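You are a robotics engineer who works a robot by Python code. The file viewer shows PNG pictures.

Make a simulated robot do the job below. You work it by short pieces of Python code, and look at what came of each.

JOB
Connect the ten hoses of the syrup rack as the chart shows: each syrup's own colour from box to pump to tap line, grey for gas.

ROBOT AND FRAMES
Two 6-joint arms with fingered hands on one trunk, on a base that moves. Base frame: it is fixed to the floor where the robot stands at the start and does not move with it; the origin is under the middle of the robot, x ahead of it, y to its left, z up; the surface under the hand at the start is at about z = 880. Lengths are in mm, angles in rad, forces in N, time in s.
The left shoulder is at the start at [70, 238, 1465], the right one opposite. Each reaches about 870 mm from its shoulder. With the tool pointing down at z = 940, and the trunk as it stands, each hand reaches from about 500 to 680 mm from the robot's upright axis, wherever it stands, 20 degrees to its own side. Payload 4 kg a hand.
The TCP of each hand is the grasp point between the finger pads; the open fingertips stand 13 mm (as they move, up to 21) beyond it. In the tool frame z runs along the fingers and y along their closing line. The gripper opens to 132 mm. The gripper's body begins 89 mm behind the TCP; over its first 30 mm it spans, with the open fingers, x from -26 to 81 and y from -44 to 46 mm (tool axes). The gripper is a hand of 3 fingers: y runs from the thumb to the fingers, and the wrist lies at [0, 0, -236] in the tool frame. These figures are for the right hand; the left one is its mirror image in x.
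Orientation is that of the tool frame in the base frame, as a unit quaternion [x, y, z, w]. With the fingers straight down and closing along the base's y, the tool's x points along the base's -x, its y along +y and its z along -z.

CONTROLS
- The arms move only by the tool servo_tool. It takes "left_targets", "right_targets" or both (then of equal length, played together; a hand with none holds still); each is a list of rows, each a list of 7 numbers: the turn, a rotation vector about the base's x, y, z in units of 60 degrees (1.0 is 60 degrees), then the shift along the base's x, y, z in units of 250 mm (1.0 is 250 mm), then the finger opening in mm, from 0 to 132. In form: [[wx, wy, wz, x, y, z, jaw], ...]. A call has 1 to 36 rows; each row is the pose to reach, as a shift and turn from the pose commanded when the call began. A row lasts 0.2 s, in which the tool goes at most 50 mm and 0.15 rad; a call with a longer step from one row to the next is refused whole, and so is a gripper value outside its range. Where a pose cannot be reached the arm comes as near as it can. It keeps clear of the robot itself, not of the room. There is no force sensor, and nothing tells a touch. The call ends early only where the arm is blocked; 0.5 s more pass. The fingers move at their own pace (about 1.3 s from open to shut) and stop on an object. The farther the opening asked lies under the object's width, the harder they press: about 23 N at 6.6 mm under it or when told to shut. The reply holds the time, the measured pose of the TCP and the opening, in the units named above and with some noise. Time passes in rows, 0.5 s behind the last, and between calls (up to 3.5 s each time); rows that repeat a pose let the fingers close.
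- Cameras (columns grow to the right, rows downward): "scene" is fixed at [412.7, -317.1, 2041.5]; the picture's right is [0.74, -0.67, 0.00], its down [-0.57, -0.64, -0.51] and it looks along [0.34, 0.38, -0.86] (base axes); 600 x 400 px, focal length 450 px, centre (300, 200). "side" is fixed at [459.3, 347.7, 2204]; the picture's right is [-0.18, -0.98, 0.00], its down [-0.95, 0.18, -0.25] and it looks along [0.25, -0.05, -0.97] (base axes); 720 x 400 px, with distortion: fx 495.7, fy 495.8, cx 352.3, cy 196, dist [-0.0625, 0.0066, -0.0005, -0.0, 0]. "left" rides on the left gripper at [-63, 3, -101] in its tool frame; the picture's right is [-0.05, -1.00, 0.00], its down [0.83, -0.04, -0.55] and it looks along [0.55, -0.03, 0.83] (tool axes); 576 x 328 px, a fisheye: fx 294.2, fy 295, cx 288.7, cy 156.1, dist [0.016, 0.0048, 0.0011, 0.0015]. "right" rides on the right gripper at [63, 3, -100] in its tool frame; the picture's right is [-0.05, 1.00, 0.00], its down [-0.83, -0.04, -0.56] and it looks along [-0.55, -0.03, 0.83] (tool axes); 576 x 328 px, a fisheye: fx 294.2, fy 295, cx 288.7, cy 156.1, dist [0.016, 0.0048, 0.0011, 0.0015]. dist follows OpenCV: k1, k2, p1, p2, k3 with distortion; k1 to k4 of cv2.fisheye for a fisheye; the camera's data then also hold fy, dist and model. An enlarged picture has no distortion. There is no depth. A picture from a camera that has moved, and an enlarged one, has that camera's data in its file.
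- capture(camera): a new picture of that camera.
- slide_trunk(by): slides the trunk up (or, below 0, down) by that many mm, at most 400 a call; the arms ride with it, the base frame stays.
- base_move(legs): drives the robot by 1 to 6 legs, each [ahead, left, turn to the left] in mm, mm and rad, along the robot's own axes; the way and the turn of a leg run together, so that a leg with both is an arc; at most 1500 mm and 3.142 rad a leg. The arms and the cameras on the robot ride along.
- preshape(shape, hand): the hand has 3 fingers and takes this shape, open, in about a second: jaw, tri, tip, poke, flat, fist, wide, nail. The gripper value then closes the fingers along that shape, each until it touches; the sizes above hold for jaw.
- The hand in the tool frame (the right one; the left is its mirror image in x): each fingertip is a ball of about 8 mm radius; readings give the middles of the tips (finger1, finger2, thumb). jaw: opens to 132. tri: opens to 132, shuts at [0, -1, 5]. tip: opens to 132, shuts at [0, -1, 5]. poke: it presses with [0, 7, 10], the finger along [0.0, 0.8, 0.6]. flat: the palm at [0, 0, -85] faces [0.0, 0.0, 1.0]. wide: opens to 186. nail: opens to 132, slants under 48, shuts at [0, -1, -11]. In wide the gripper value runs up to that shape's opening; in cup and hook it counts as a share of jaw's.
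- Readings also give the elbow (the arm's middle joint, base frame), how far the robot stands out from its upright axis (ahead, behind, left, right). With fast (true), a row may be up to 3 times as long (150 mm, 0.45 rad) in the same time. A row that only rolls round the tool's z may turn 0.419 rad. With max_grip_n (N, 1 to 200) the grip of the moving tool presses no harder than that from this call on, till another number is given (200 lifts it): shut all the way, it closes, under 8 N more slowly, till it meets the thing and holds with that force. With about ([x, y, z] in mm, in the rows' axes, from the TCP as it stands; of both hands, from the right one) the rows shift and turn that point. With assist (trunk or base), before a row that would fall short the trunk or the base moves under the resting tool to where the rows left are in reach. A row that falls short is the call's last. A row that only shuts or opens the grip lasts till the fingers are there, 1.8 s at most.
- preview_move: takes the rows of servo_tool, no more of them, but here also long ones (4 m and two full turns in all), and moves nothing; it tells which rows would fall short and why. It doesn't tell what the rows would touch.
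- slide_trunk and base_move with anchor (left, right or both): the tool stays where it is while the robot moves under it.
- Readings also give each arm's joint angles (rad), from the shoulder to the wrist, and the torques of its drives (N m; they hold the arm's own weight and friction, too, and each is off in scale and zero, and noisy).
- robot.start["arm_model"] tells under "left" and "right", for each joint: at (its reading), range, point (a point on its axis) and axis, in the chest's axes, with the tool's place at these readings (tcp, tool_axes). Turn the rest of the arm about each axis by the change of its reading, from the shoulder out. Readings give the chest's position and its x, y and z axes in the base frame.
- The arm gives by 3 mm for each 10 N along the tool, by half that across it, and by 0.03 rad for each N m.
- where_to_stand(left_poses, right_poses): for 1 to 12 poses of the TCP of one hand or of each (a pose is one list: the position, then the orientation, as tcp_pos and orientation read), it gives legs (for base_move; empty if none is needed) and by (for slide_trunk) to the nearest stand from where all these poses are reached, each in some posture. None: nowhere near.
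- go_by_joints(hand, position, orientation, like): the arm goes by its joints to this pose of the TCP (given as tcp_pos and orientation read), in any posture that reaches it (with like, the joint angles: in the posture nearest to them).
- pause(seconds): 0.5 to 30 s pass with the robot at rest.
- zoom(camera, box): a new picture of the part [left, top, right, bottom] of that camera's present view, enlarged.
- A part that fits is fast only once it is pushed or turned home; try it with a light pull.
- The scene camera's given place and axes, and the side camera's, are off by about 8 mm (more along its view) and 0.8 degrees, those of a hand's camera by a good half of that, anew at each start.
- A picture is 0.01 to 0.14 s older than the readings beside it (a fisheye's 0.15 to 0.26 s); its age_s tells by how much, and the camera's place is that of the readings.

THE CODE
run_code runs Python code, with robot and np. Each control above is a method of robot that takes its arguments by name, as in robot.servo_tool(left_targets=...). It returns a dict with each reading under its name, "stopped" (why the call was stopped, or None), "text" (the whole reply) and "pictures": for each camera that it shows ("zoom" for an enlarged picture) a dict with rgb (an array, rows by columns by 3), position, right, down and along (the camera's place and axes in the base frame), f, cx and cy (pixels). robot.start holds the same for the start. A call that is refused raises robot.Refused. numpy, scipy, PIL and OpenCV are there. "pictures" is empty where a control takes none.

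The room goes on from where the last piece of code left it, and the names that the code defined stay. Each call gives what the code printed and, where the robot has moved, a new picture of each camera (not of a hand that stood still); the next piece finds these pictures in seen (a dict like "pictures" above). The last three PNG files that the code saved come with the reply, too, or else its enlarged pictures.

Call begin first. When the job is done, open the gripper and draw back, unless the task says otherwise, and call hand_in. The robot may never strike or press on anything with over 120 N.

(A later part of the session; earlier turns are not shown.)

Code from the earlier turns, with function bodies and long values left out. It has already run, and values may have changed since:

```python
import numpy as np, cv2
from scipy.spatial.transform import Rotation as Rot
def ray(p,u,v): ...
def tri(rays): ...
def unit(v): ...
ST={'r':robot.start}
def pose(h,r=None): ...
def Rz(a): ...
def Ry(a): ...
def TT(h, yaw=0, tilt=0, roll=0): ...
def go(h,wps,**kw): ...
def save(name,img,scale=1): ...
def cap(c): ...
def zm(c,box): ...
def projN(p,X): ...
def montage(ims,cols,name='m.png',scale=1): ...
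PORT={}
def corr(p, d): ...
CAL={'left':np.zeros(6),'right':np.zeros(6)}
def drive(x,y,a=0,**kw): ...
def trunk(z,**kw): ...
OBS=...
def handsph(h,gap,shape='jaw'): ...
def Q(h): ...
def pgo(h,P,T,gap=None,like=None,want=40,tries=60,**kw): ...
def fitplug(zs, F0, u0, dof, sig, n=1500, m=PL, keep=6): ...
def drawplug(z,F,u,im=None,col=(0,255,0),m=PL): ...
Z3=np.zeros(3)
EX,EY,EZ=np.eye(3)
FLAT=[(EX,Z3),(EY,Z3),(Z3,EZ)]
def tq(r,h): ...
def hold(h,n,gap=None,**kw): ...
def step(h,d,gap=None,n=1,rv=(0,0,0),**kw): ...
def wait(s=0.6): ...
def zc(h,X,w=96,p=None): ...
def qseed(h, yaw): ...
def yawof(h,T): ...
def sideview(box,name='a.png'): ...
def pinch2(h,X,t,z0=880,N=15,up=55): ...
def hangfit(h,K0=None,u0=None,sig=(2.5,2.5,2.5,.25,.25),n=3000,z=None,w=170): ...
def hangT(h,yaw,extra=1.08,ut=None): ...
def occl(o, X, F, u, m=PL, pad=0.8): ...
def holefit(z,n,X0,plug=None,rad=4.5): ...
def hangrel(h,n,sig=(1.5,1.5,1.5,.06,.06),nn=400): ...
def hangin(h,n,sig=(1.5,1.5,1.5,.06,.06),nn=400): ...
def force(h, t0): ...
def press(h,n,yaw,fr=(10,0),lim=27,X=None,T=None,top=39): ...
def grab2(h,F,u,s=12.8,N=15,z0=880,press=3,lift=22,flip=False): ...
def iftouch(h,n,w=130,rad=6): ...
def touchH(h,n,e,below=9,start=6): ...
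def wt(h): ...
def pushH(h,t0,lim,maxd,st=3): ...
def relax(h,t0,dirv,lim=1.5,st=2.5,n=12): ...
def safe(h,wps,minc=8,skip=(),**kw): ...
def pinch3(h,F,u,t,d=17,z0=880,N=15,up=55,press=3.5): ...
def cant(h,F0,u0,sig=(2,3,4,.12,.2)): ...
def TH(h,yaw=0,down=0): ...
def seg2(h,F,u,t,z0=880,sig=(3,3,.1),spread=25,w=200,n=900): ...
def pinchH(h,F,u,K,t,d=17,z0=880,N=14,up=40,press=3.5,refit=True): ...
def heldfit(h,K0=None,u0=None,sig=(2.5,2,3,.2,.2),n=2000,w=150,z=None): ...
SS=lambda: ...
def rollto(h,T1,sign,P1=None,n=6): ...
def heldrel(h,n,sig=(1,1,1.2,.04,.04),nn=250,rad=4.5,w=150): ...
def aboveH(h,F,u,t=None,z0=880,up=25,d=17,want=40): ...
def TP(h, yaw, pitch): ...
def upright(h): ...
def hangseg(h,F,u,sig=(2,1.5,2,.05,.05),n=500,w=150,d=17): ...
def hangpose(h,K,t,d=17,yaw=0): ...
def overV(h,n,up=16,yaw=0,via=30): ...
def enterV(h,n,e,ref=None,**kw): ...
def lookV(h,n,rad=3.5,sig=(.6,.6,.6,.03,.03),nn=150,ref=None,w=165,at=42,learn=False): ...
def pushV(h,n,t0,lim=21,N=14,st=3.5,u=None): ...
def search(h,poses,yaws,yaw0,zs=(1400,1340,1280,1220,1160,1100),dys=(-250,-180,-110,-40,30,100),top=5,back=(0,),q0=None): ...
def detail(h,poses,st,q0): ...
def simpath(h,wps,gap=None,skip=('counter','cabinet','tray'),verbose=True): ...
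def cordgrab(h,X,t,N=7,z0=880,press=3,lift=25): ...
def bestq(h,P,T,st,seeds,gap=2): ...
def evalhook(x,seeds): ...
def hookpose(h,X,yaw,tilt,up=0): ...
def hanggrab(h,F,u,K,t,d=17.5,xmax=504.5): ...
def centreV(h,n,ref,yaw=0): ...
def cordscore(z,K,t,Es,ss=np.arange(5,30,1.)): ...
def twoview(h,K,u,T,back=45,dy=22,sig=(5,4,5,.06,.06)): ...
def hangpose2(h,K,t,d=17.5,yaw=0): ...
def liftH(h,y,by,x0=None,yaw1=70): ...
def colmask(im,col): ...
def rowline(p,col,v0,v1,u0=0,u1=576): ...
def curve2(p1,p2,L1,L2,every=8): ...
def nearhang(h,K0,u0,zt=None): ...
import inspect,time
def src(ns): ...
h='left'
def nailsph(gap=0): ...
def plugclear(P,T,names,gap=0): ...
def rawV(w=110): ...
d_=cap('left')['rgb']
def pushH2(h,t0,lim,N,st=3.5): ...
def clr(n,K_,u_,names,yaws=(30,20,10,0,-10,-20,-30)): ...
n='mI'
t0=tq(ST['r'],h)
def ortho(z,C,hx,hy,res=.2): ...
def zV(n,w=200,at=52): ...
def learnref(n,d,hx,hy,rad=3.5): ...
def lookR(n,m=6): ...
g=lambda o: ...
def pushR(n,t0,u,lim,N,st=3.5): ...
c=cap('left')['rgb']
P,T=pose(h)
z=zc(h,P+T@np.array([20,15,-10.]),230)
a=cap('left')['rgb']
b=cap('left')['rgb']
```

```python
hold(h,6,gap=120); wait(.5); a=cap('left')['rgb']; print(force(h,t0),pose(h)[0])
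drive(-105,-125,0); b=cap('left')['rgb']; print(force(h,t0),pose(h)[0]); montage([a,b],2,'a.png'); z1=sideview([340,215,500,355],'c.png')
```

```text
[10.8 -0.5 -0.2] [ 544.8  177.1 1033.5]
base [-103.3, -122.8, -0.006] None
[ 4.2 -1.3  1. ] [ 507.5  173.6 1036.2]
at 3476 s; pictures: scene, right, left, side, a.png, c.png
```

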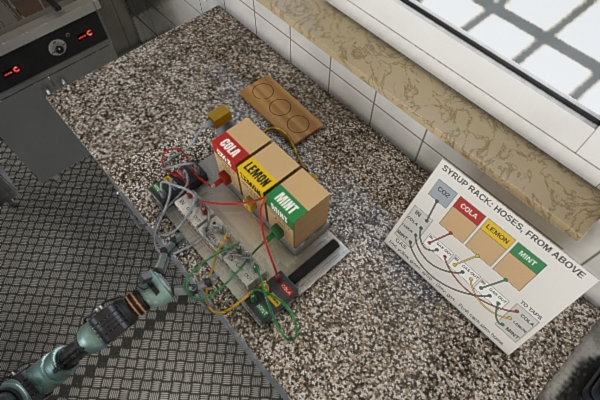

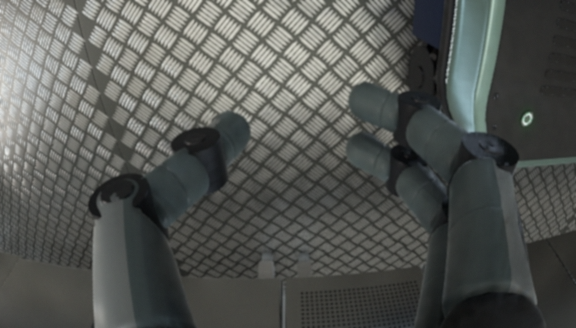

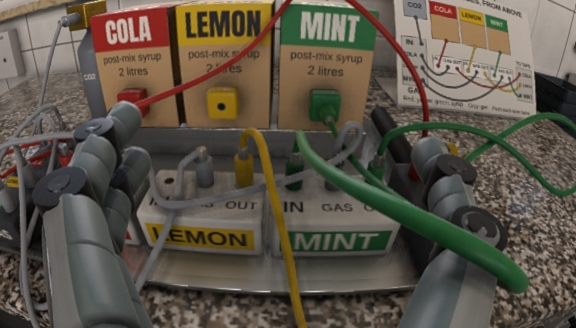

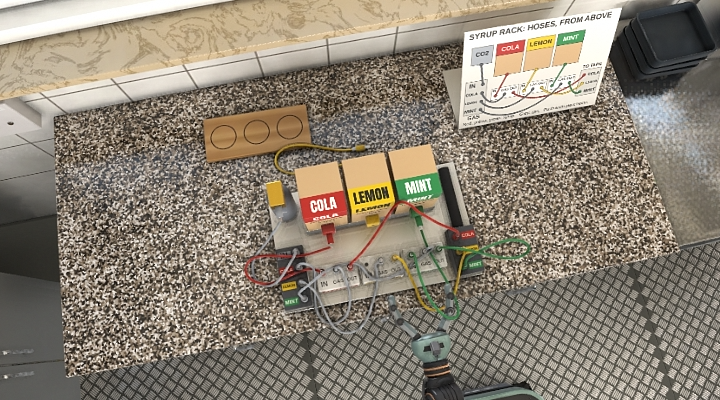

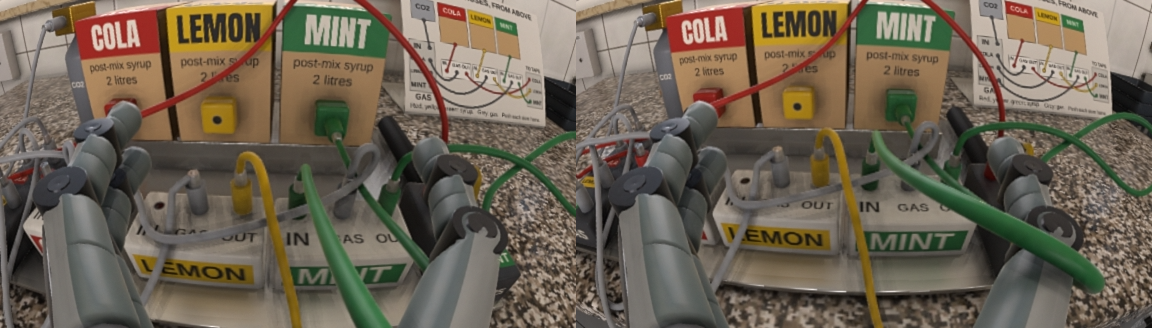

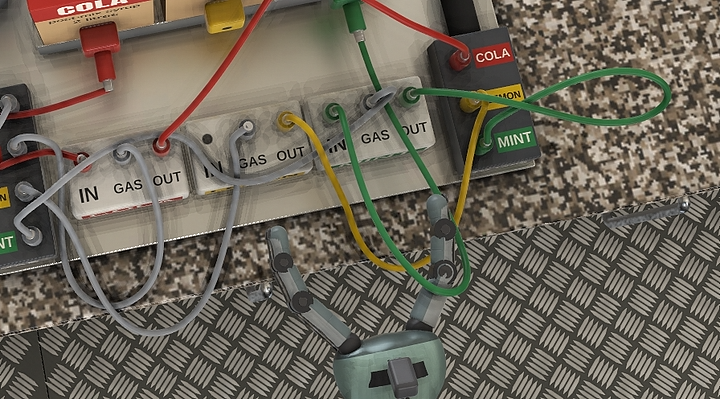

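```python
drive(-150,-125,0); a=cap('left')['rgb']; print(force(h,t0),pose(h)[0])
drive(-200,-125,0); wait(1); b=cap('left')['rgb']; print(force(h,t0),pose(h)[0]); montage([a,b],2,'a.png'); z1=sideview([340,215,500,355],'c.png')
z=zc(h,[614,165,945],130); save('b.png',z['rgb'],2)
```

```text
base [-150.1, -128.9, -0.006] None
[ 3.6 -1.5  1.1] [ 463.   170.4 1035.9]
base [-199.7, -118.8, -0.003] None
[ 4.5 -1.6  1.2] [ 414.   175.4 1035.5]
at 3481 s; pictures: scene, right, left, side, a.png, c.png, b.png
```

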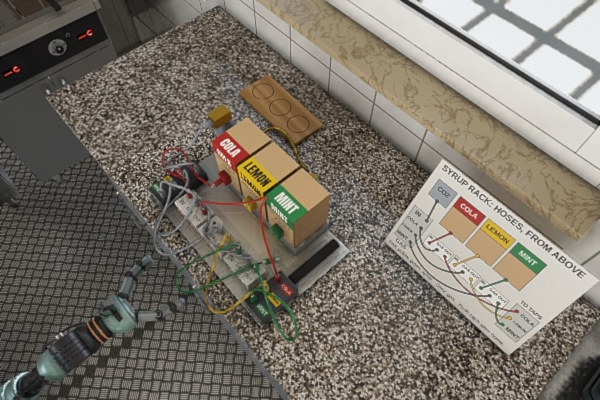

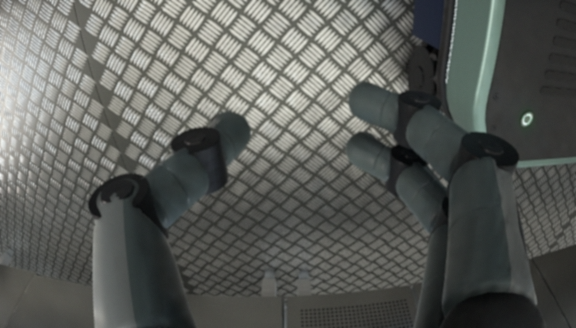

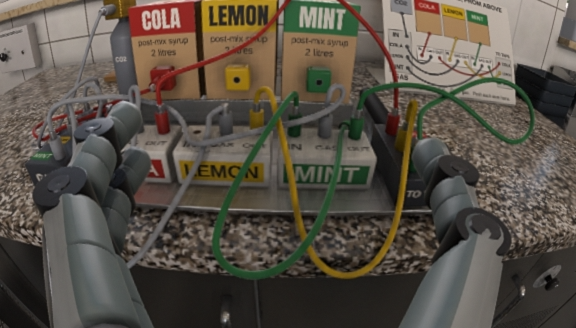

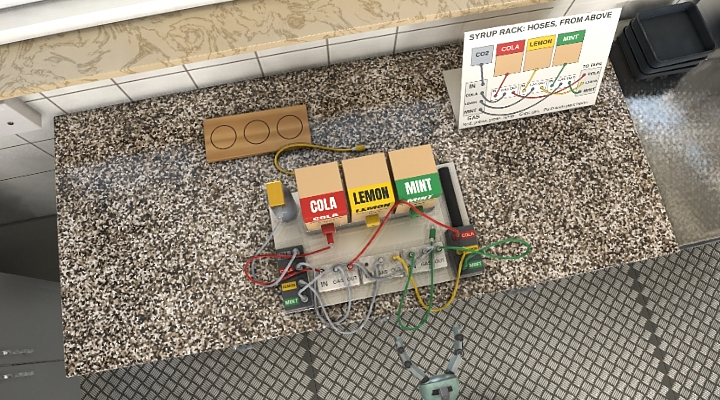

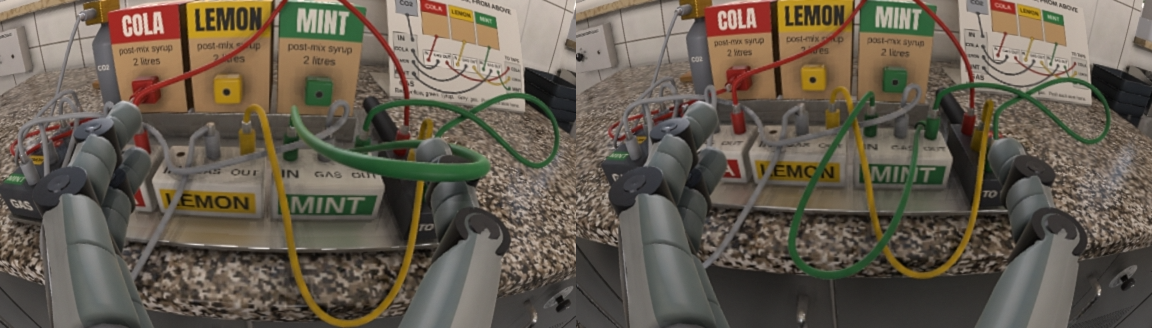

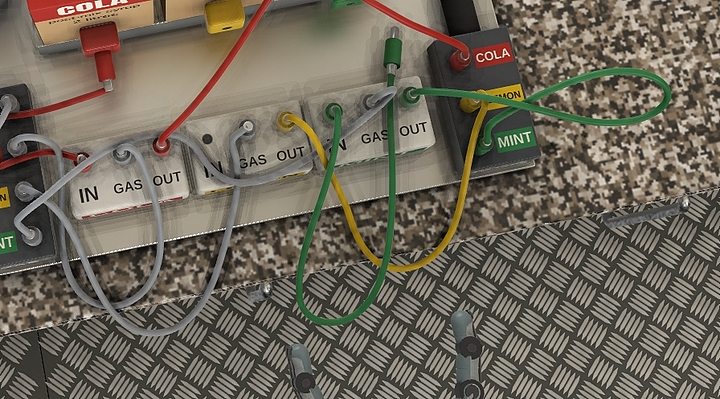

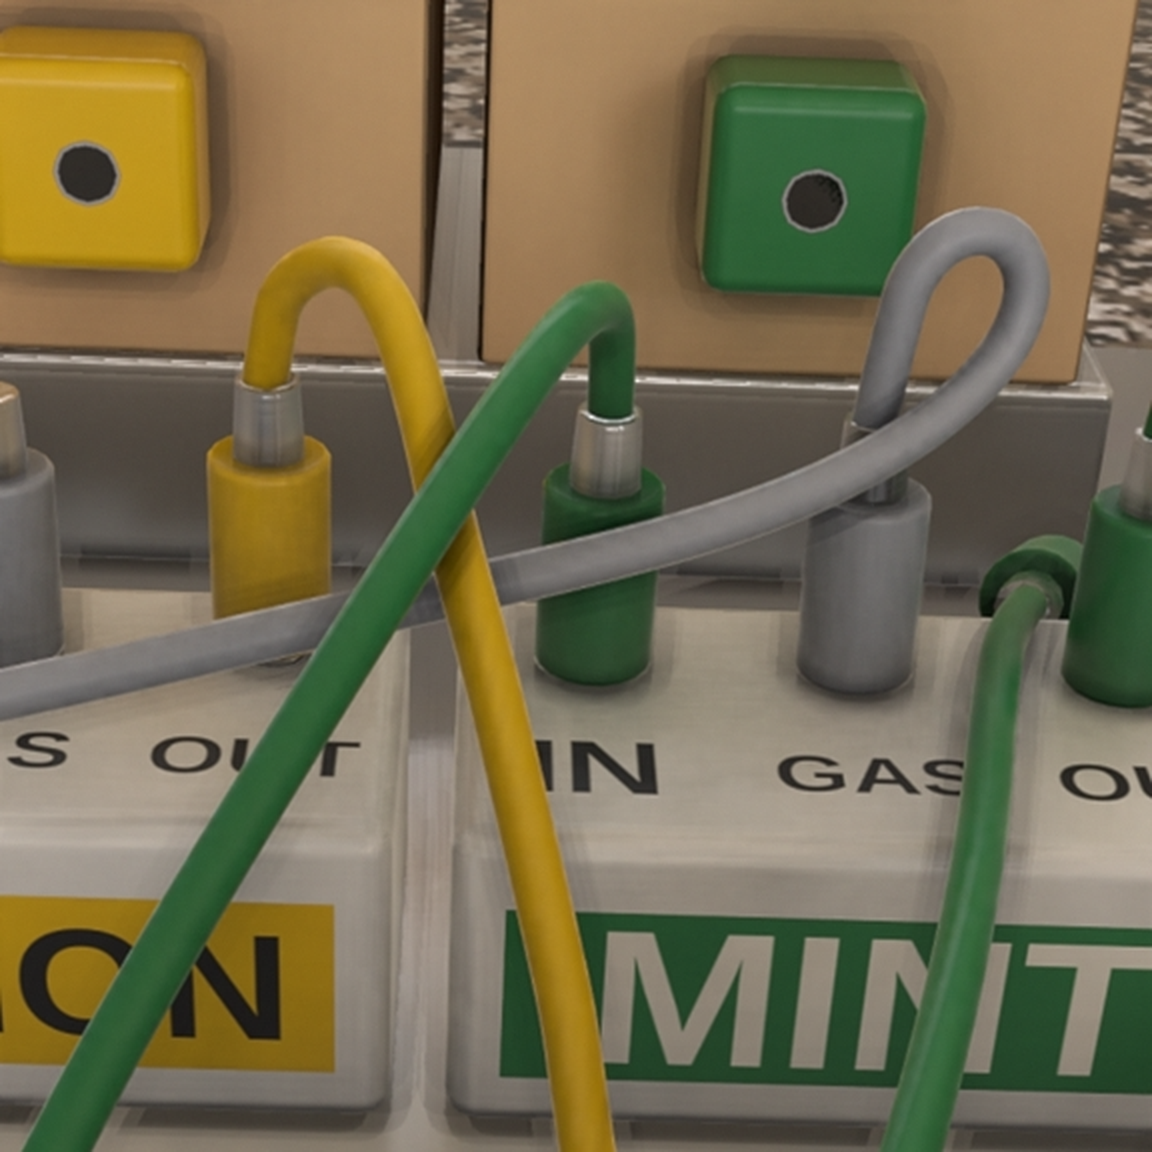

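```python
ims=[]
for m in ['cO','lG','lO','mI','mG','mO','tM','tL']:
    z=zc(h,PORT[m]+[0,0,12],60); ims.append(z['rgb'][::2,::2])
montage(ims,4,'a.png',1.5)
z1=sideview([405,205,465,265],'b.png')
z=zm('scene',[235,215,305,285]); save('c.png',z['pictures']['zoom']['rgb'] if 'pictures' in z else z['rgb'])
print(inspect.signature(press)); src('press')
```

```text
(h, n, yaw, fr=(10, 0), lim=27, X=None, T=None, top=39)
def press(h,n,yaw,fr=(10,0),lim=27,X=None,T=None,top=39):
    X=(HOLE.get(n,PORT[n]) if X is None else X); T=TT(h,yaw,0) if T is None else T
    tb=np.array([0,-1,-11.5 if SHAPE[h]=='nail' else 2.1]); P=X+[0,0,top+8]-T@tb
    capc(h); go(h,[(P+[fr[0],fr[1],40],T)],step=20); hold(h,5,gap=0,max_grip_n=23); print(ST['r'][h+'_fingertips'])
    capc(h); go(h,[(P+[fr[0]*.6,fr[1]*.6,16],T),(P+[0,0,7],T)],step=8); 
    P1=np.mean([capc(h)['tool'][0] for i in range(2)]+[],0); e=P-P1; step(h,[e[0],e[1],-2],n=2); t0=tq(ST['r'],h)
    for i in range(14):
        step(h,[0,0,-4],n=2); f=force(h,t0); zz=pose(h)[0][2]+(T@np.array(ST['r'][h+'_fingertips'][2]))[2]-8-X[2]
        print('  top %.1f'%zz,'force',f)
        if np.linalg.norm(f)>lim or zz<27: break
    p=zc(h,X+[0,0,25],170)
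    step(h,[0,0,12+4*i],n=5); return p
at 3481 s; pictures: a.png, b.png, c.png
```

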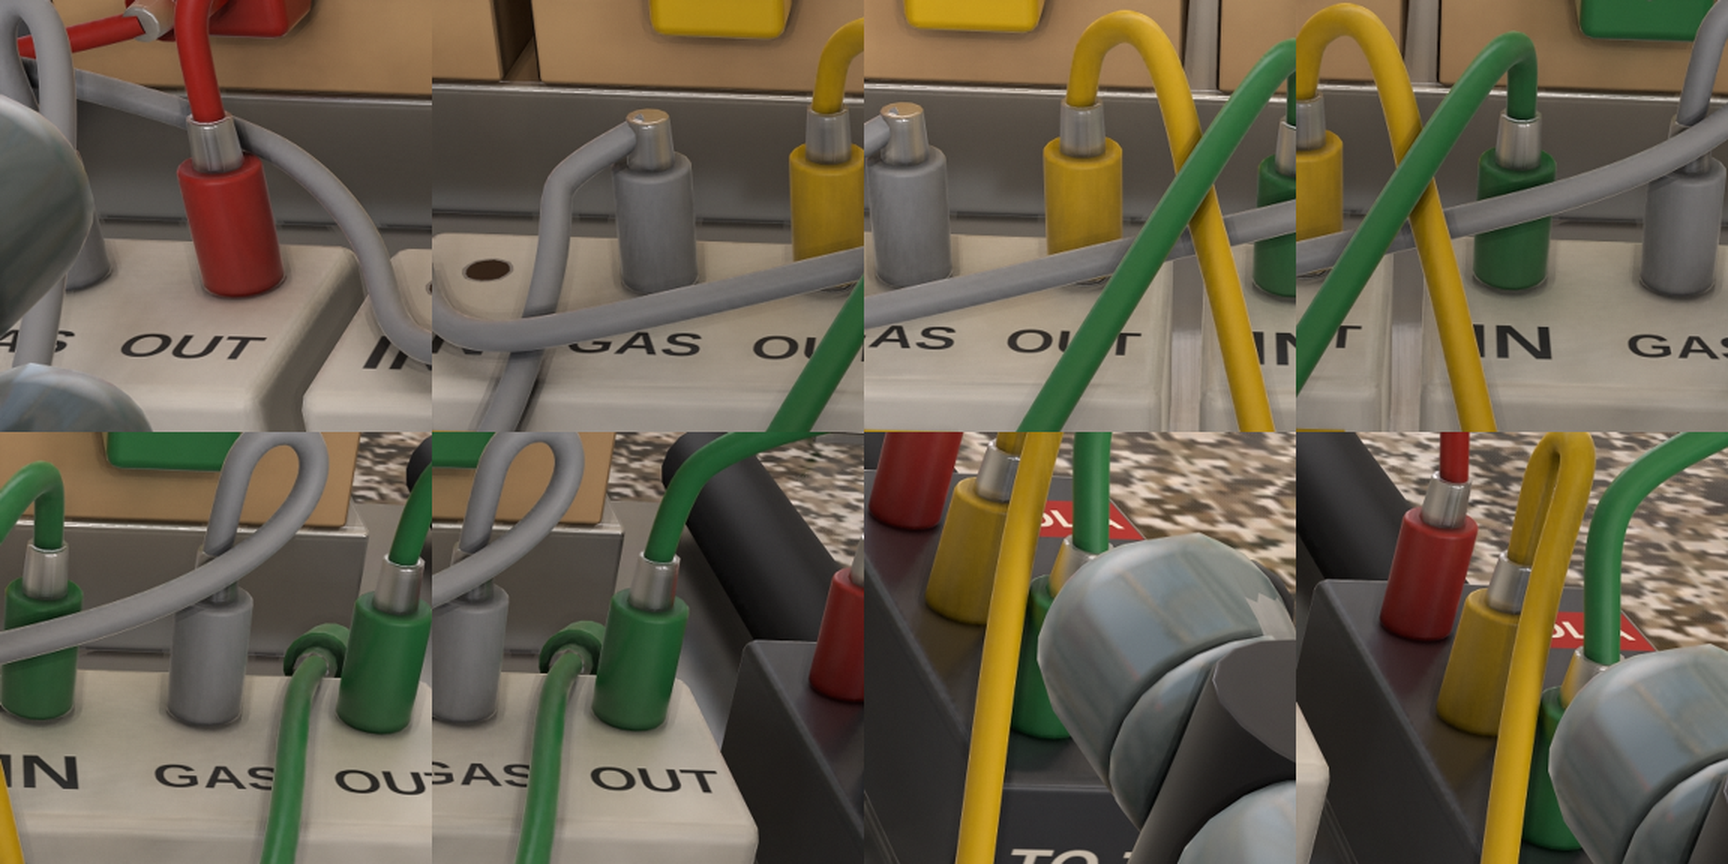

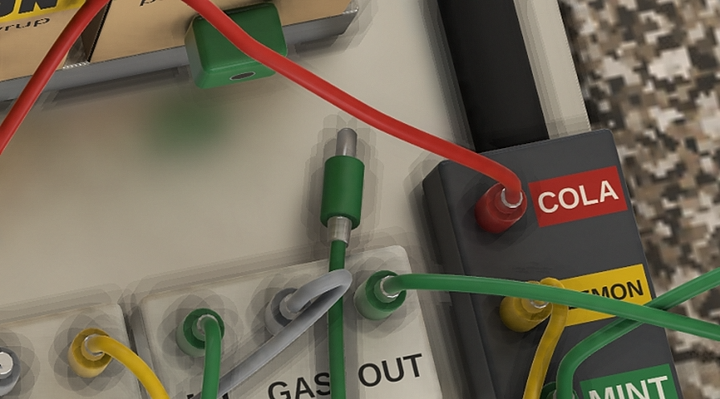

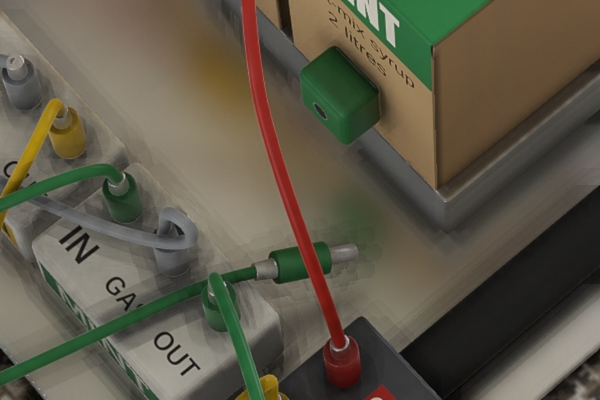

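```python
zs=z['pictures']['zoom'] if 'pictures' in z else z
zs=corr(zs,CAL['scene']) if 'scene' in CAL else zs
pp=[((347,130),(357,250)),((345,158),(330,256)),((341,218),(274,266)),((339,243),(256,270))]
W=[]
for a_,b_ in pp:
    r_=tri([ray(z1,*a_),ray(zs,*b_)]); print(r_); W.append(r_[0] if isinstance(r_,tuple) else r_)
print(unit(W[0]-W[3]),np.linalg.norm(W[0]-W[3]))
hold(h,5,gap=26); drive(-235,-175,0); trunk(1490); print(pose(h)[0])
pgo(h,np.array([340,115,1040.]),TT(h,0,0),gap=26,like=qseed(h,0)); print(pose(h)[0],Q(h))
```

```text
(array([686.2,  82.1, 923.6]), [0.36, 0.36])
(array([674.2,  86.5, 927.8]), [0.74, 0.74])
(array([649.2,  95.6, 937.9]), [0.85, 0.85])
(array([640.4,  98.9, 939.6]), [0.11, 0.11])
[ 0.9 -0.3 -0.3] 51.33595965064637
base [-234.6, -178.4, -0.008] None
[ 380.2  119.5 1363.9]
[ 340.6  113.3 1042.3] [ 0.5  0.1  0.   1.3  0.1 -1.8 -1.6]
at 3497 s; pictures: scene, right, left, side
```

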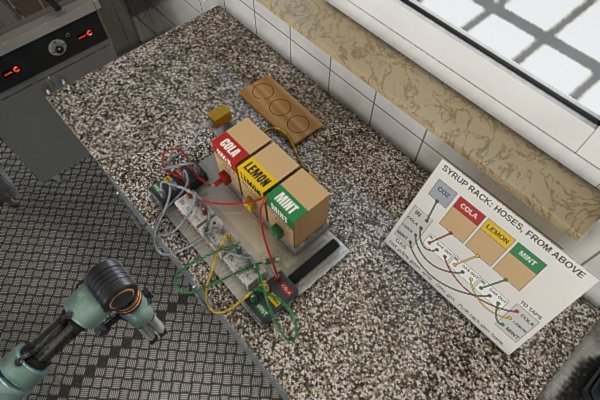

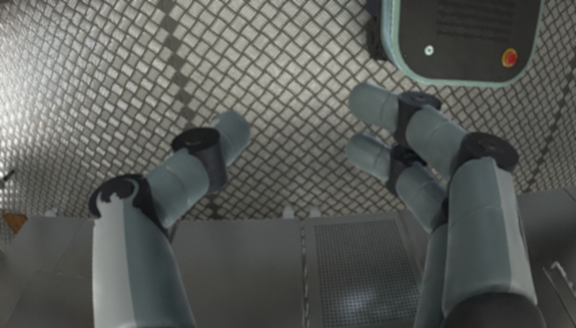

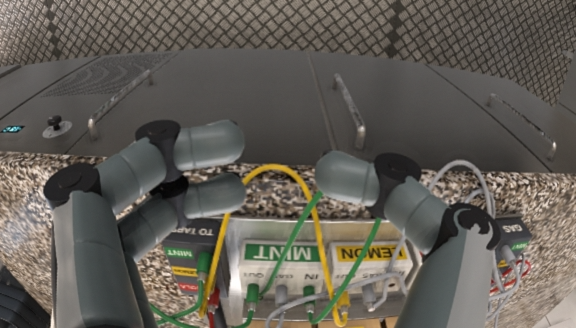

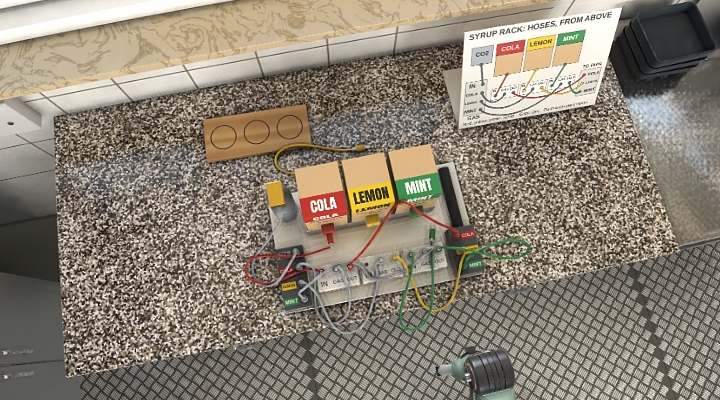

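```python
P,T=pose(h)
def drawsph(z,S,P,T):
    im=z['rgb'].copy(); W=P+S[:,:3]@T.T; p=projN(z,W)
    for q,w,r in zip(p,W,S[:,3]): cv2.circle(im,(int(q[0]),int(q[1])),int(r*z['f']/((w-z['position'])@z['along'])),(255,255,0),1)
    return im
z=zm('scene',[70,240,200,360]); z=z['pictures']['zoom'] if 'pictures' in z else z; z=corr(z,CAL['scene'])
z1=sideview([410,325,540,400],'c.png')
montage([z['rgb'],drawsph(z,handsph(h,26)[:8],P,T)],2,'a.png',1.4); montage([z1['rgb'],drawsph(z1,handsph(h,26)[:8],P,T)],2,'c.png')
```

```text
at 3497 s; pictures: a.png, c.png
```

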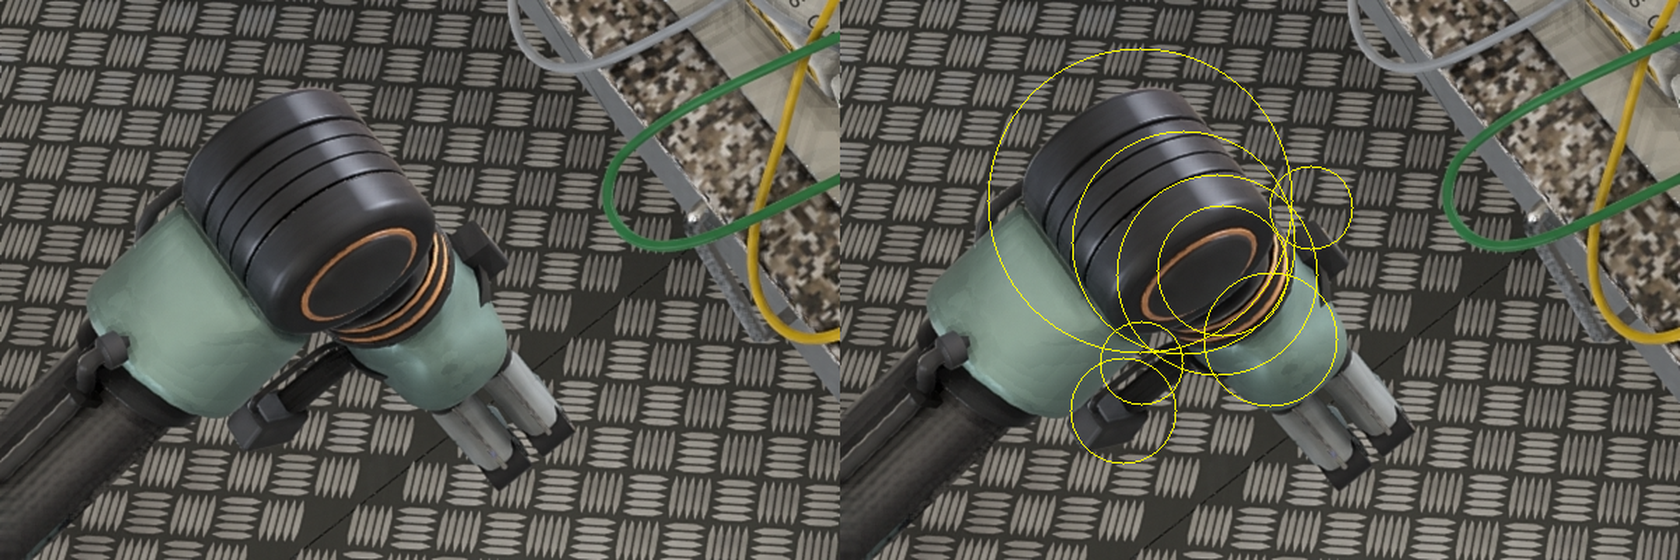

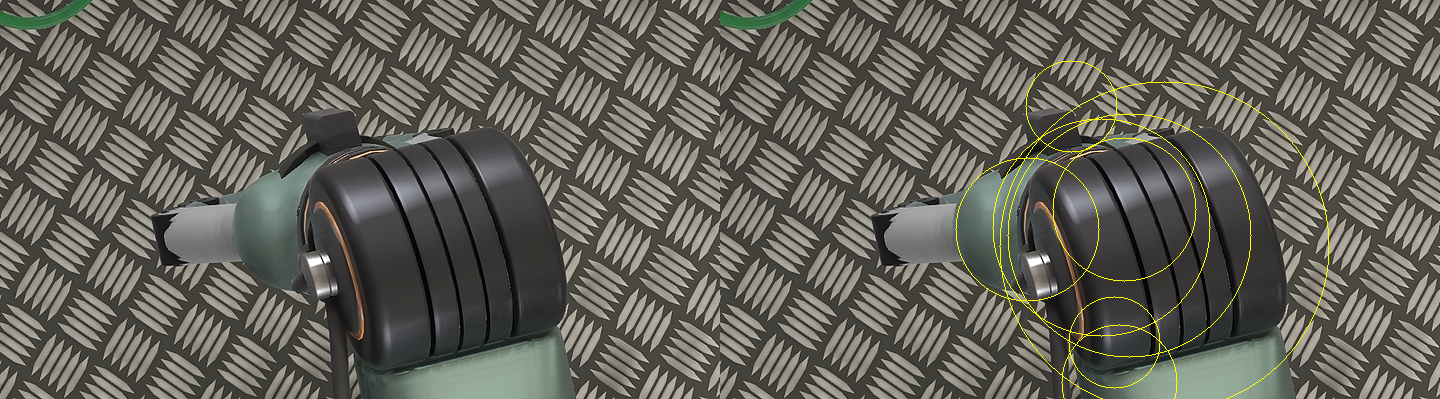

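```python
def nailsph2(gap):
    S=nailsph(gap); keep=[i for i in range(len(S)) if not (S[i,0]==45 and S[i,2]==-150) and S[i,2]>-200]
    return np.vstack([S[keep],[[36,0,-130,11],[0,0,-236,45]]])
def boxd(W,b):
    lo,hi=np.array(b[0],float),np.array(b[1],float); d=np.maximum(np.maximum(lo-W,W-hi),0); return np.linalg.norm(d,axis=1)
def allclear(P,T,gap,names=('tC','tL','mO','mG','mI'),obs=('taps','pipe','pumps','boxes','boxM','boxL','shelf')):
    S=nailsph2(gap); W=P+S[:,:3]@T.T; out={}
    for m in names:
        c=[(PORT[m]+[0,0,z],7.9) for z in (0,6,12,18)]+[(PORT[m]+[0,0,z],4.8) for z in (26,31.5)]
        out[m]=round(float(min((np.linalg.norm(W-X,axis=1)-S[:,3]-r).min() for X,r in c)),1)
    for o in obs: out[o]=round(float((boxd(W,OBS[o])-S[:,3]).min()),1)
    return out
Cb=(W[1]+W[2])/2; ub=unit(W[0]-W[3]); print(Cb,ub)
Rx=lambda a:Rot.from_rotvec([np.radians(a),0,0]).as_matrix()
for yaw in (0,-10,-20):
  for roll in (0,-10,-20,-30):
    for pit in (0,6):
        T=Rz(yaw)@Ry(pit)@Rx(roll)@TT(h,0,0); P=Cb-T@np.array([0,-1.5,-12.]); c=allclear(P,T,24); k=sorted(c,key=c.get)[:4]
        print(yaw,roll,pit,T[:,2].round(2),[(m,c[m]) for m in k])
```

```text
[661.7  91.1 932.9] [ 0.9 -0.3 -0.3]
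0 0 0 [ 0.  0. -1.] [('tC', -6.9), ('taps', -0.7), ('boxes', 13.3), ('pumps', 13.7)]
0 0 6 [-0.1  0.  -1. ] [('tC', -3.3), ('taps', 0.3), ('boxes', 1.2), ('pumps', 13.7)]
0 -10 0 [ 0.  -0.2 -1. ] [('tC', 0.6), ('taps', 5.5), ('boxes', 13.3), ('pumps', 13.7)]
0 -10 6 [-0.1 -0.2 -1. ] [('boxes', 1.3), ('tC', 2.5), ('taps', 6.6), ('pumps', 14.1)]
0 -20 0 [ 0.  -0.3 -0.9] [('tC', 5.4), ('taps', 10.9), ('boxes', 13.3), ('pumps', 14.0)]
0 -20 6 [-0.1 -0.3 -0.9] [('boxes', 0.6), ('tC', 6.7), ('taps', 11.8), ('pumps', 14.9)]
0 -30 0 [ 0.  -0.5 -0.9] [('tC', 11.4), ('boxes', 13.3), ('pumps', 14.7), ('taps', 16.5)]
0 -30 6 [-0.1 -0.5 -0.9] [('boxes', -0.8), ('tC', 12.9), ('pumps', 16.0), ('boxM', 16.6)]
-10 0 0 [ 0.  0. -1.] [('tC', -10.4), ('taps', -0.1), ('pumps', 9.0), ('boxes', 14.1)]
-10 0 6 [-0.1  0.  -1. ] [('tC', -9.7), ('taps', -0.8), ('boxes', 2.2), ('pumps', 9.1)]
-10 -10 0 [-0.  -0.2 -1. ] [('tC', 0.4), ('taps', 5.8), ('pumps', 9.2), ('boxes', 10.5)]
-10 -10 6 [-0.1 -0.1 -1. ] [('boxes', -1.3), ('tC', 0.4), ('taps', 5.0), ('pumps', 10.0)]
-10 -20 0 [-0.1 -0.3 -0.9] [('tC', 6.3), ('boxes', 7.1), ('pumps', 10.4), ('taps', 10.9)]
-10 -20 6 [-0.2 -0.3 -0.9] [('boxes', -8.7), ('tC', 6.6), ('taps', 10.3), ('pumps', 11.8)]
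-10 -30 0 [-0.1 -0.5 -0.9] [('boxes', 0.2), ('pumps', 12.0), ('tC', 12.5), ('boxM', 13.9)]
-10 -30 6 [-0.2 -0.5 -0.9] [('boxes', -15.7), ('boxM', 7.8), ('tC', 13.0), ('pumps', 13.4)]
-20 0 0 [ 0.  0. -1.] [('tC', -3.1), ('taps', -1.7), ('pumps', 3.5), ('boxM', 10.7)]
-20 0 6 [-0.1  0.  -1. ] [('tC', -5.3), ('taps', -2.9), ('pumps', 3.8), ('boxes', 4.6)]
-20 -10 0 [-0.1 -0.2 -1. ] [('taps', 4.3), ('tC', 4.5), ('pumps', 4.6), ('boxes', 9.0)]
-20 -10 6 [-0.2 -0.1 -1. ] [('boxes', -4.5), ('tC', 3.2), ('taps', 3.3), ('pumps', 5.9)]
-20 -20 0 [-0.1 -0.3 -0.9] [('boxes', -1.7), ('pumps', 7.1), ('taps', 9.5), ('tC', 9.8)]
-20 -20 6 [-0.2 -0.3 -0.9] [('boxes', -16.8), ('boxM', 4.5), ('taps', 8.3), ('pumps', 8.5)]
-20 -30 0 [-0.2 -0.5 -0.9] [('boxes', -14.5), ('boxM', 5.6), ('pumps', 9.8), ('mO', 14.7)]
-20 -30 6 [-0.3 -0.4 -0.9] [('boxes', -29.6), ('boxM', 0.5), ('pumps', 11.1), ('taps', 13.8)]
at 3497 s; pictures: none, as the robot has not moved
```

```python
go(h,[([340,120,1050],TT(h,0,0))],step=10,gap=24); drive(-60,-172,0); drive(75,-172,0); print(pose(h)[0]); wait(.5); t0=tq(ST['r'],h)
Tg=Rz(-6)@Ry(1.5)@Rx(-15)@TT(h,0,0)
go(h,[([658,120,1005],TT(h,0,0))],step=10); z_a=zc(h,Cb,110); print(force(h,t0))
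go(h,[([660,112,968],Tg)],step=8); wait(.5); z_b=zc(h,Cb,140); print(force(h,t0))
Fg=W[1]
def fit3(zs,F,u,sig=(4,4,4,.1,.1),n=2500):
    a=unit(np.cross(EZ,u)); b=np.cross(u,a)
    dof=[(np.array([1.,0,0]),Z3),(np.array([0,1.,0]),Z3),(np.array([0,0,1.]),Z3),(Z3,a),(Z3,b)]
    return fitplug(zs,F,u,dof,sig,n=n,keep=4)
print(FLAT)
Fa,ua,sa=fit3(z_a,Fg,ub); Fb,ub2,sb=fit3(z_b,Fg,ub); print(Fa,ua.round(3).tolist(),sa); print(Fb,ub2.round(3).tolist(),sb)
montage([drawplug(z_a,Fa,ua),drawplug(z_b,Fb,ub2)],2,'a.png')
```

```text
base [-66.0, -171.2, -0.002] None
base [82.6, -171.2, 0.002] None
[ 652.5  130.6 1048.1]
[-0.6  0.2 -0.4]
[ 0.2  0.1 -2.2]
[(array([1., 0., 0.]), array([0., 0., 0.])), (array([0., 1., 0.]), array([0., 0., 0.])), (array([0., 0., 0.]), array([0., 0., 1.]))]
[672.8  86.3 921.4] [0.888, -0.328, -0.322] 0.469
[673.4  86.9 921.2] [0.894, -0.325, -0.31] 0.493
at 3507 s; pictures: scene, right, left, side, a.png
```

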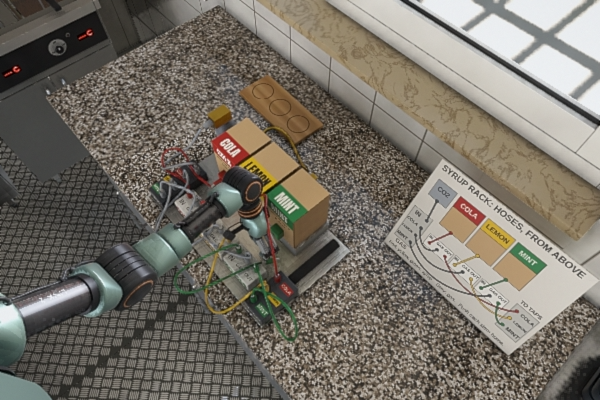

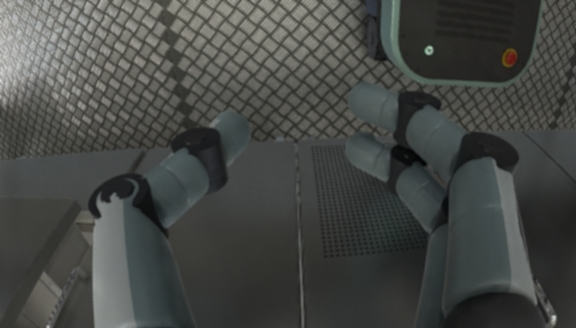

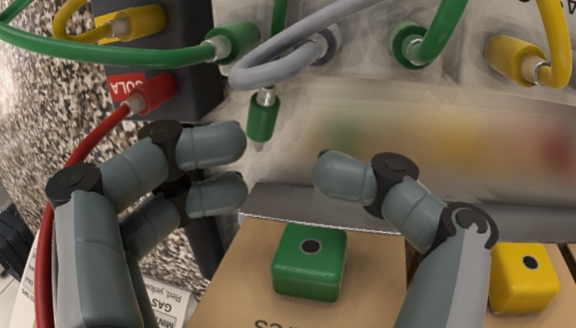

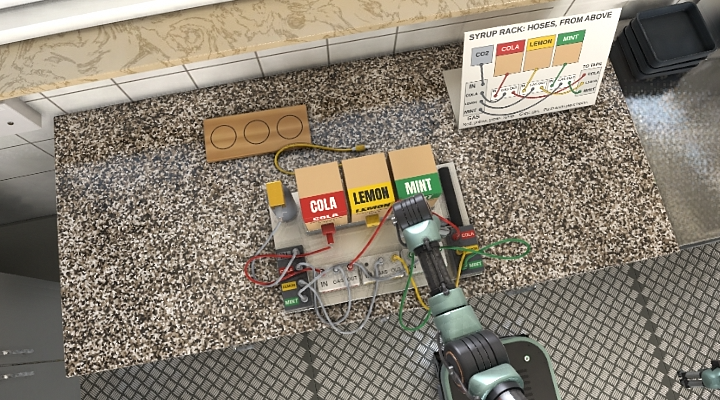

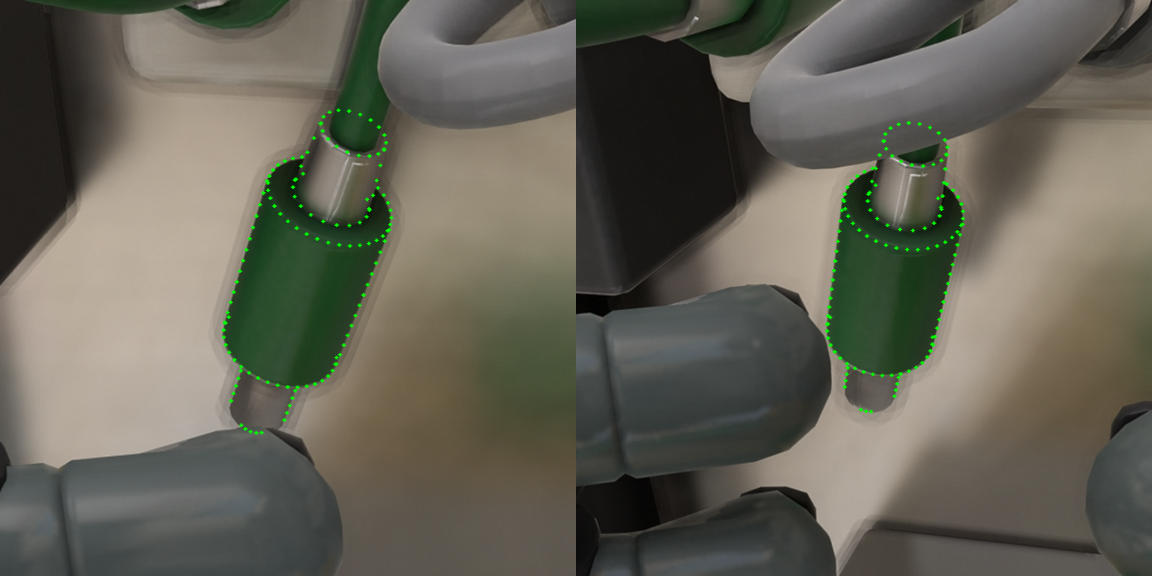

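```python
Fg=(Fa+Fb)/2; ub=unit(ua+ub2); Cb=Fg-12.8*ub; print(Cb)
for yaw in (0,-5,-10,-15):
  for roll in (-14,-18,-22):
    for pit in (0,3):
        T=Rz(yaw)@Ry(pit)@Rx(roll)@TT(h,0,0); P=Cb-T@np.array([0,-1.5,-12.]); c=allclear(P,T,22); k=sorted(c,key=c.get)[:4]
        print(yaw,roll,pit,np.degrees(np.arcsin((T.T@ub)[1:])).round(0),[(m,c[m]) for m in k])
```

```text
[661.7  90.8 925.3]
0 -14 0 [14. 23.] [('tC', 0.6), ('taps', 2.1), ('boxes', 13.3), ('pumps', 13.5)]
0 -14 3 [15. 20.] [('tC', 2.0), ('taps', 2.5), ('boxes', 7.4), ('pumps', 13.8)]
0 -18 0 [12. 24.] [('tC', 4.0), ('taps', 4.5), ('boxes', 13.3), ('pumps', 13.4)]
0 -18 3 [13. 21.] [('taps', 5.0), ('tC', 5.1), ('boxes', 7.5), ('pumps', 13.8)]
0 -22 0 [11. 25.] [('tC', 5.9), ('taps', 7.0), ('pumps', 13.3), ('boxes', 13.3)]
0 -22 3 [12. 22.] [('tC', 6.3), ('boxes', 7.1), ('taps', 7.5), ('pumps', 13.8)]
-5 -14 0 [ 9. 21.] [('tC', -0.1), ('taps', 3.0), ('boxes', 11.1), ('pumps', 11.3)]
-5 -14 3 [10. 19.] [('tC', 0.8), ('taps', 3.3), ('boxes', 4.7), ('pumps', 11.6)]
-5 -18 0 [ 8. 22.] [('tC', 3.8), ('taps', 5.3), ('boxes', 10.4), ('pumps', 11.2)]
-5 -18 3 [ 9. 19.] [('boxes', 3.0), ('tC', 4.4), ('taps', 5.7), ('pumps', 11.7)]
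-5 -22 0 [ 6. 23.] [('tC', 6.0), ('taps', 7.8), ('boxes', 9.7), ('pumps', 11.3)]
-5 -22 3 [ 7. 20.] [('boxes', 1.5), ('tC', 6.2), ('taps', 8.2), ('pumps', 11.8)]
-10 -14 0 [ 5. 20.] [('tC', 0.5), ('taps', 2.4), ('pumps', 9.0), ('boxes', 9.2)]
-10 -14 3 [ 6. 17.] [('tC', 0.7), ('boxes', 1.4), ('taps', 2.2), ('pumps', 9.5)]
-10 -18 0 [ 3. 21.] [('tC', 4.5), ('taps', 4.7), ('boxes', 7.2), ('pumps', 8.9)]
-10 -18 3 [ 4. 18.] [('boxes', -1.4), ('taps', 4.5), ('tC', 4.7), ('pumps', 9.6)]
-10 -22 0 [ 2. 21.] [('boxes', 4.5), ('tC', 6.9), ('taps', 7.2), ('pumps', 9.1)]
-10 -22 3 [ 3. 18.] [('boxes', -4.0), ('tC', 6.8), ('taps', 6.9), ('boxM', 9.7)]
-15 -14 0 [ 0. 19.] [('taps', 1.1), ('tC', 2.3), ('pumps', 6.2), ('boxes', 6.6)]
-15 -14 3 [ 1. 16.] [('boxes', -1.8), ('taps', 0.6), ('tC', 1.8), ('pumps', 6.7)]
-15 -18 0 [-1. 19.] [('boxes', 2.8), ('taps', 3.6), ('tC', 6.0), ('pumps', 6.3)]
-15 -18 3 [-0. 16.] [('boxes', -5.6), ('taps', 3.1), ('tC', 5.8), ('pumps', 7.0)]
-15 -22 0 [-2. 19.] [('boxes', -1.0), ('taps', 6.1), ('pumps', 6.7), ('tC', 8.4)]
-15 -22 3 [-1. 16.] [('boxes', -9.3), ('taps', 5.7), ('boxM', 6.4), ('pumps', 7.5)]
at 3507 s; pictures: none, as the robot has not moved
```

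```python
Tg=Rz(-10)@Ry(.5)@Rx(-17)@TT(h,0,0); Pg=Cb-Tg@np.array([0,-1.5,-12.]); up=-Tg[:,2]; print(Pg)
go(h,[(Pg+up*42,Tg)],step=6,gap=22); print(force(h,t0))
go(h,[(Pg+up*24,Tg)],step=5); wait(.5); print(force(h,t0)); a=cap('left')['rgb']
z_c=zc(h,Cb,150); Fc,uc,sc=fit3(z_c,Fg,ub,sig=(1.5,1.5,1.5,.04,.04),n=600); P,T=z_c['tool']
print(Fc,uc.round(3).tolist(),sc,'tool',T.T@(Fc-12.8*uc-P)); save('a.png',drawplug(z_c,Fc,uc))
z=zm('scene',[215,185,325,305]); save('c.png',z['pictures']['zoom']['rgb'] if 'pictures' in z else z['rgb'])
```

```text
[660.7  85.9 914.3]
[ 0.7  0.2 -2. ]
[ 0.2  0.4 -1.9]
[673.1  87.7 921.3] [0.894, -0.322, -0.313] 0.34 tool [ 0.  -1.  12.2]
at 3510 s; pictures: scene, left, side, a.png, c.png
```

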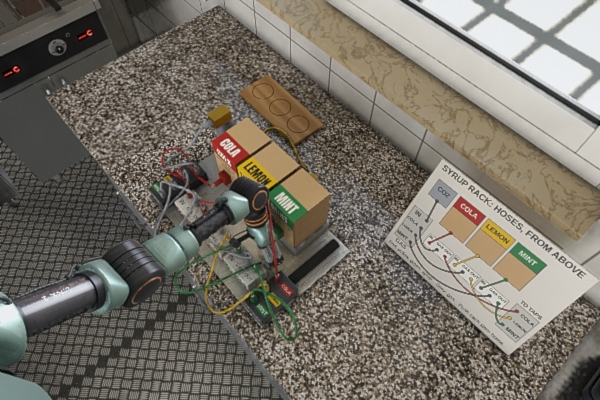

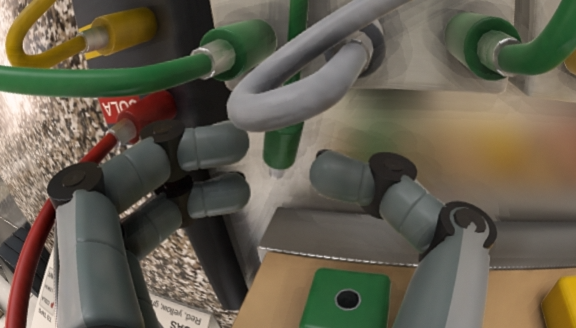

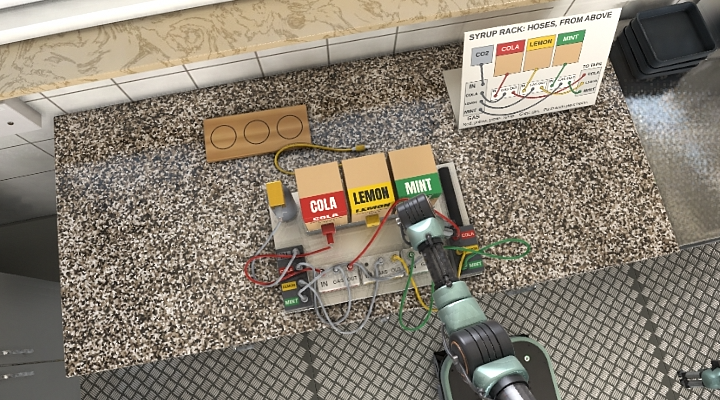

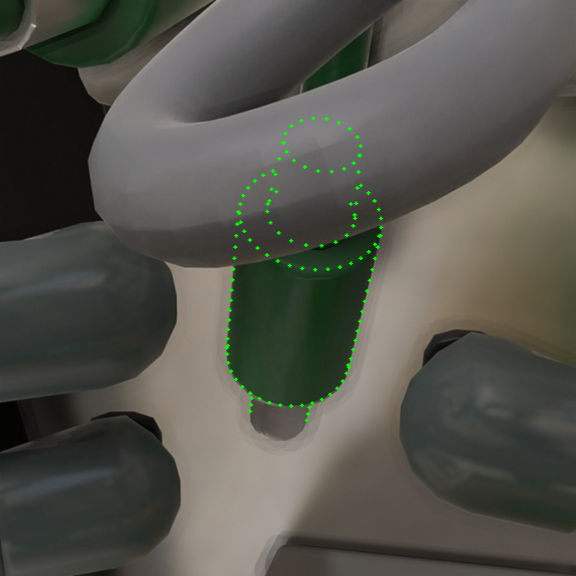

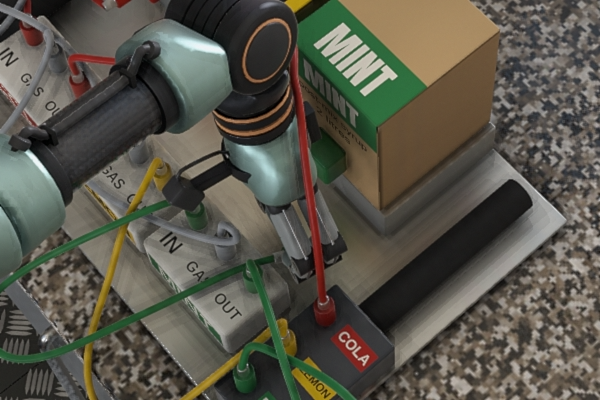

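```python
ok_=True
for i in range(4):
    step(h,-up*6.1,n=2); f=force(h,t0); print(f,pose(h)[0])
    if np.linalg.norm(f-[0,0,-1.5])>6: ok_=False; break
a=cap('left')['rgb']
if ok_:
    r=hold(h,7,gap=0,max_grip_n=12); print(r[h+'_fingertips']); b=cap('left')['rgb']; montage([a,b],2,'a.png')
z=zm('scene',[235,215,305,285]); save('c.png',z['pictures']['zoom']['rgb'] if 'pictures' in z else z['rgb'])
```

```text
[ 0.1  0.5 -2.3] [660.3  90.9 932.2]
[ 0.1  0.4 -2.8] [660.8  91.4 926.4]
[ 0.1  0.4 -2.2] [660.6  88.6 919.1]
[ 0.5  0.5 -3.1] [661.5  86.9 914.9]
[[-12.6, 12.0, -11.2], [12.3, 13.0, -11.5], [0.0, -15.4, -12.9]]
at 3515 s; pictures: scene, left, side, a.png, c.png
```

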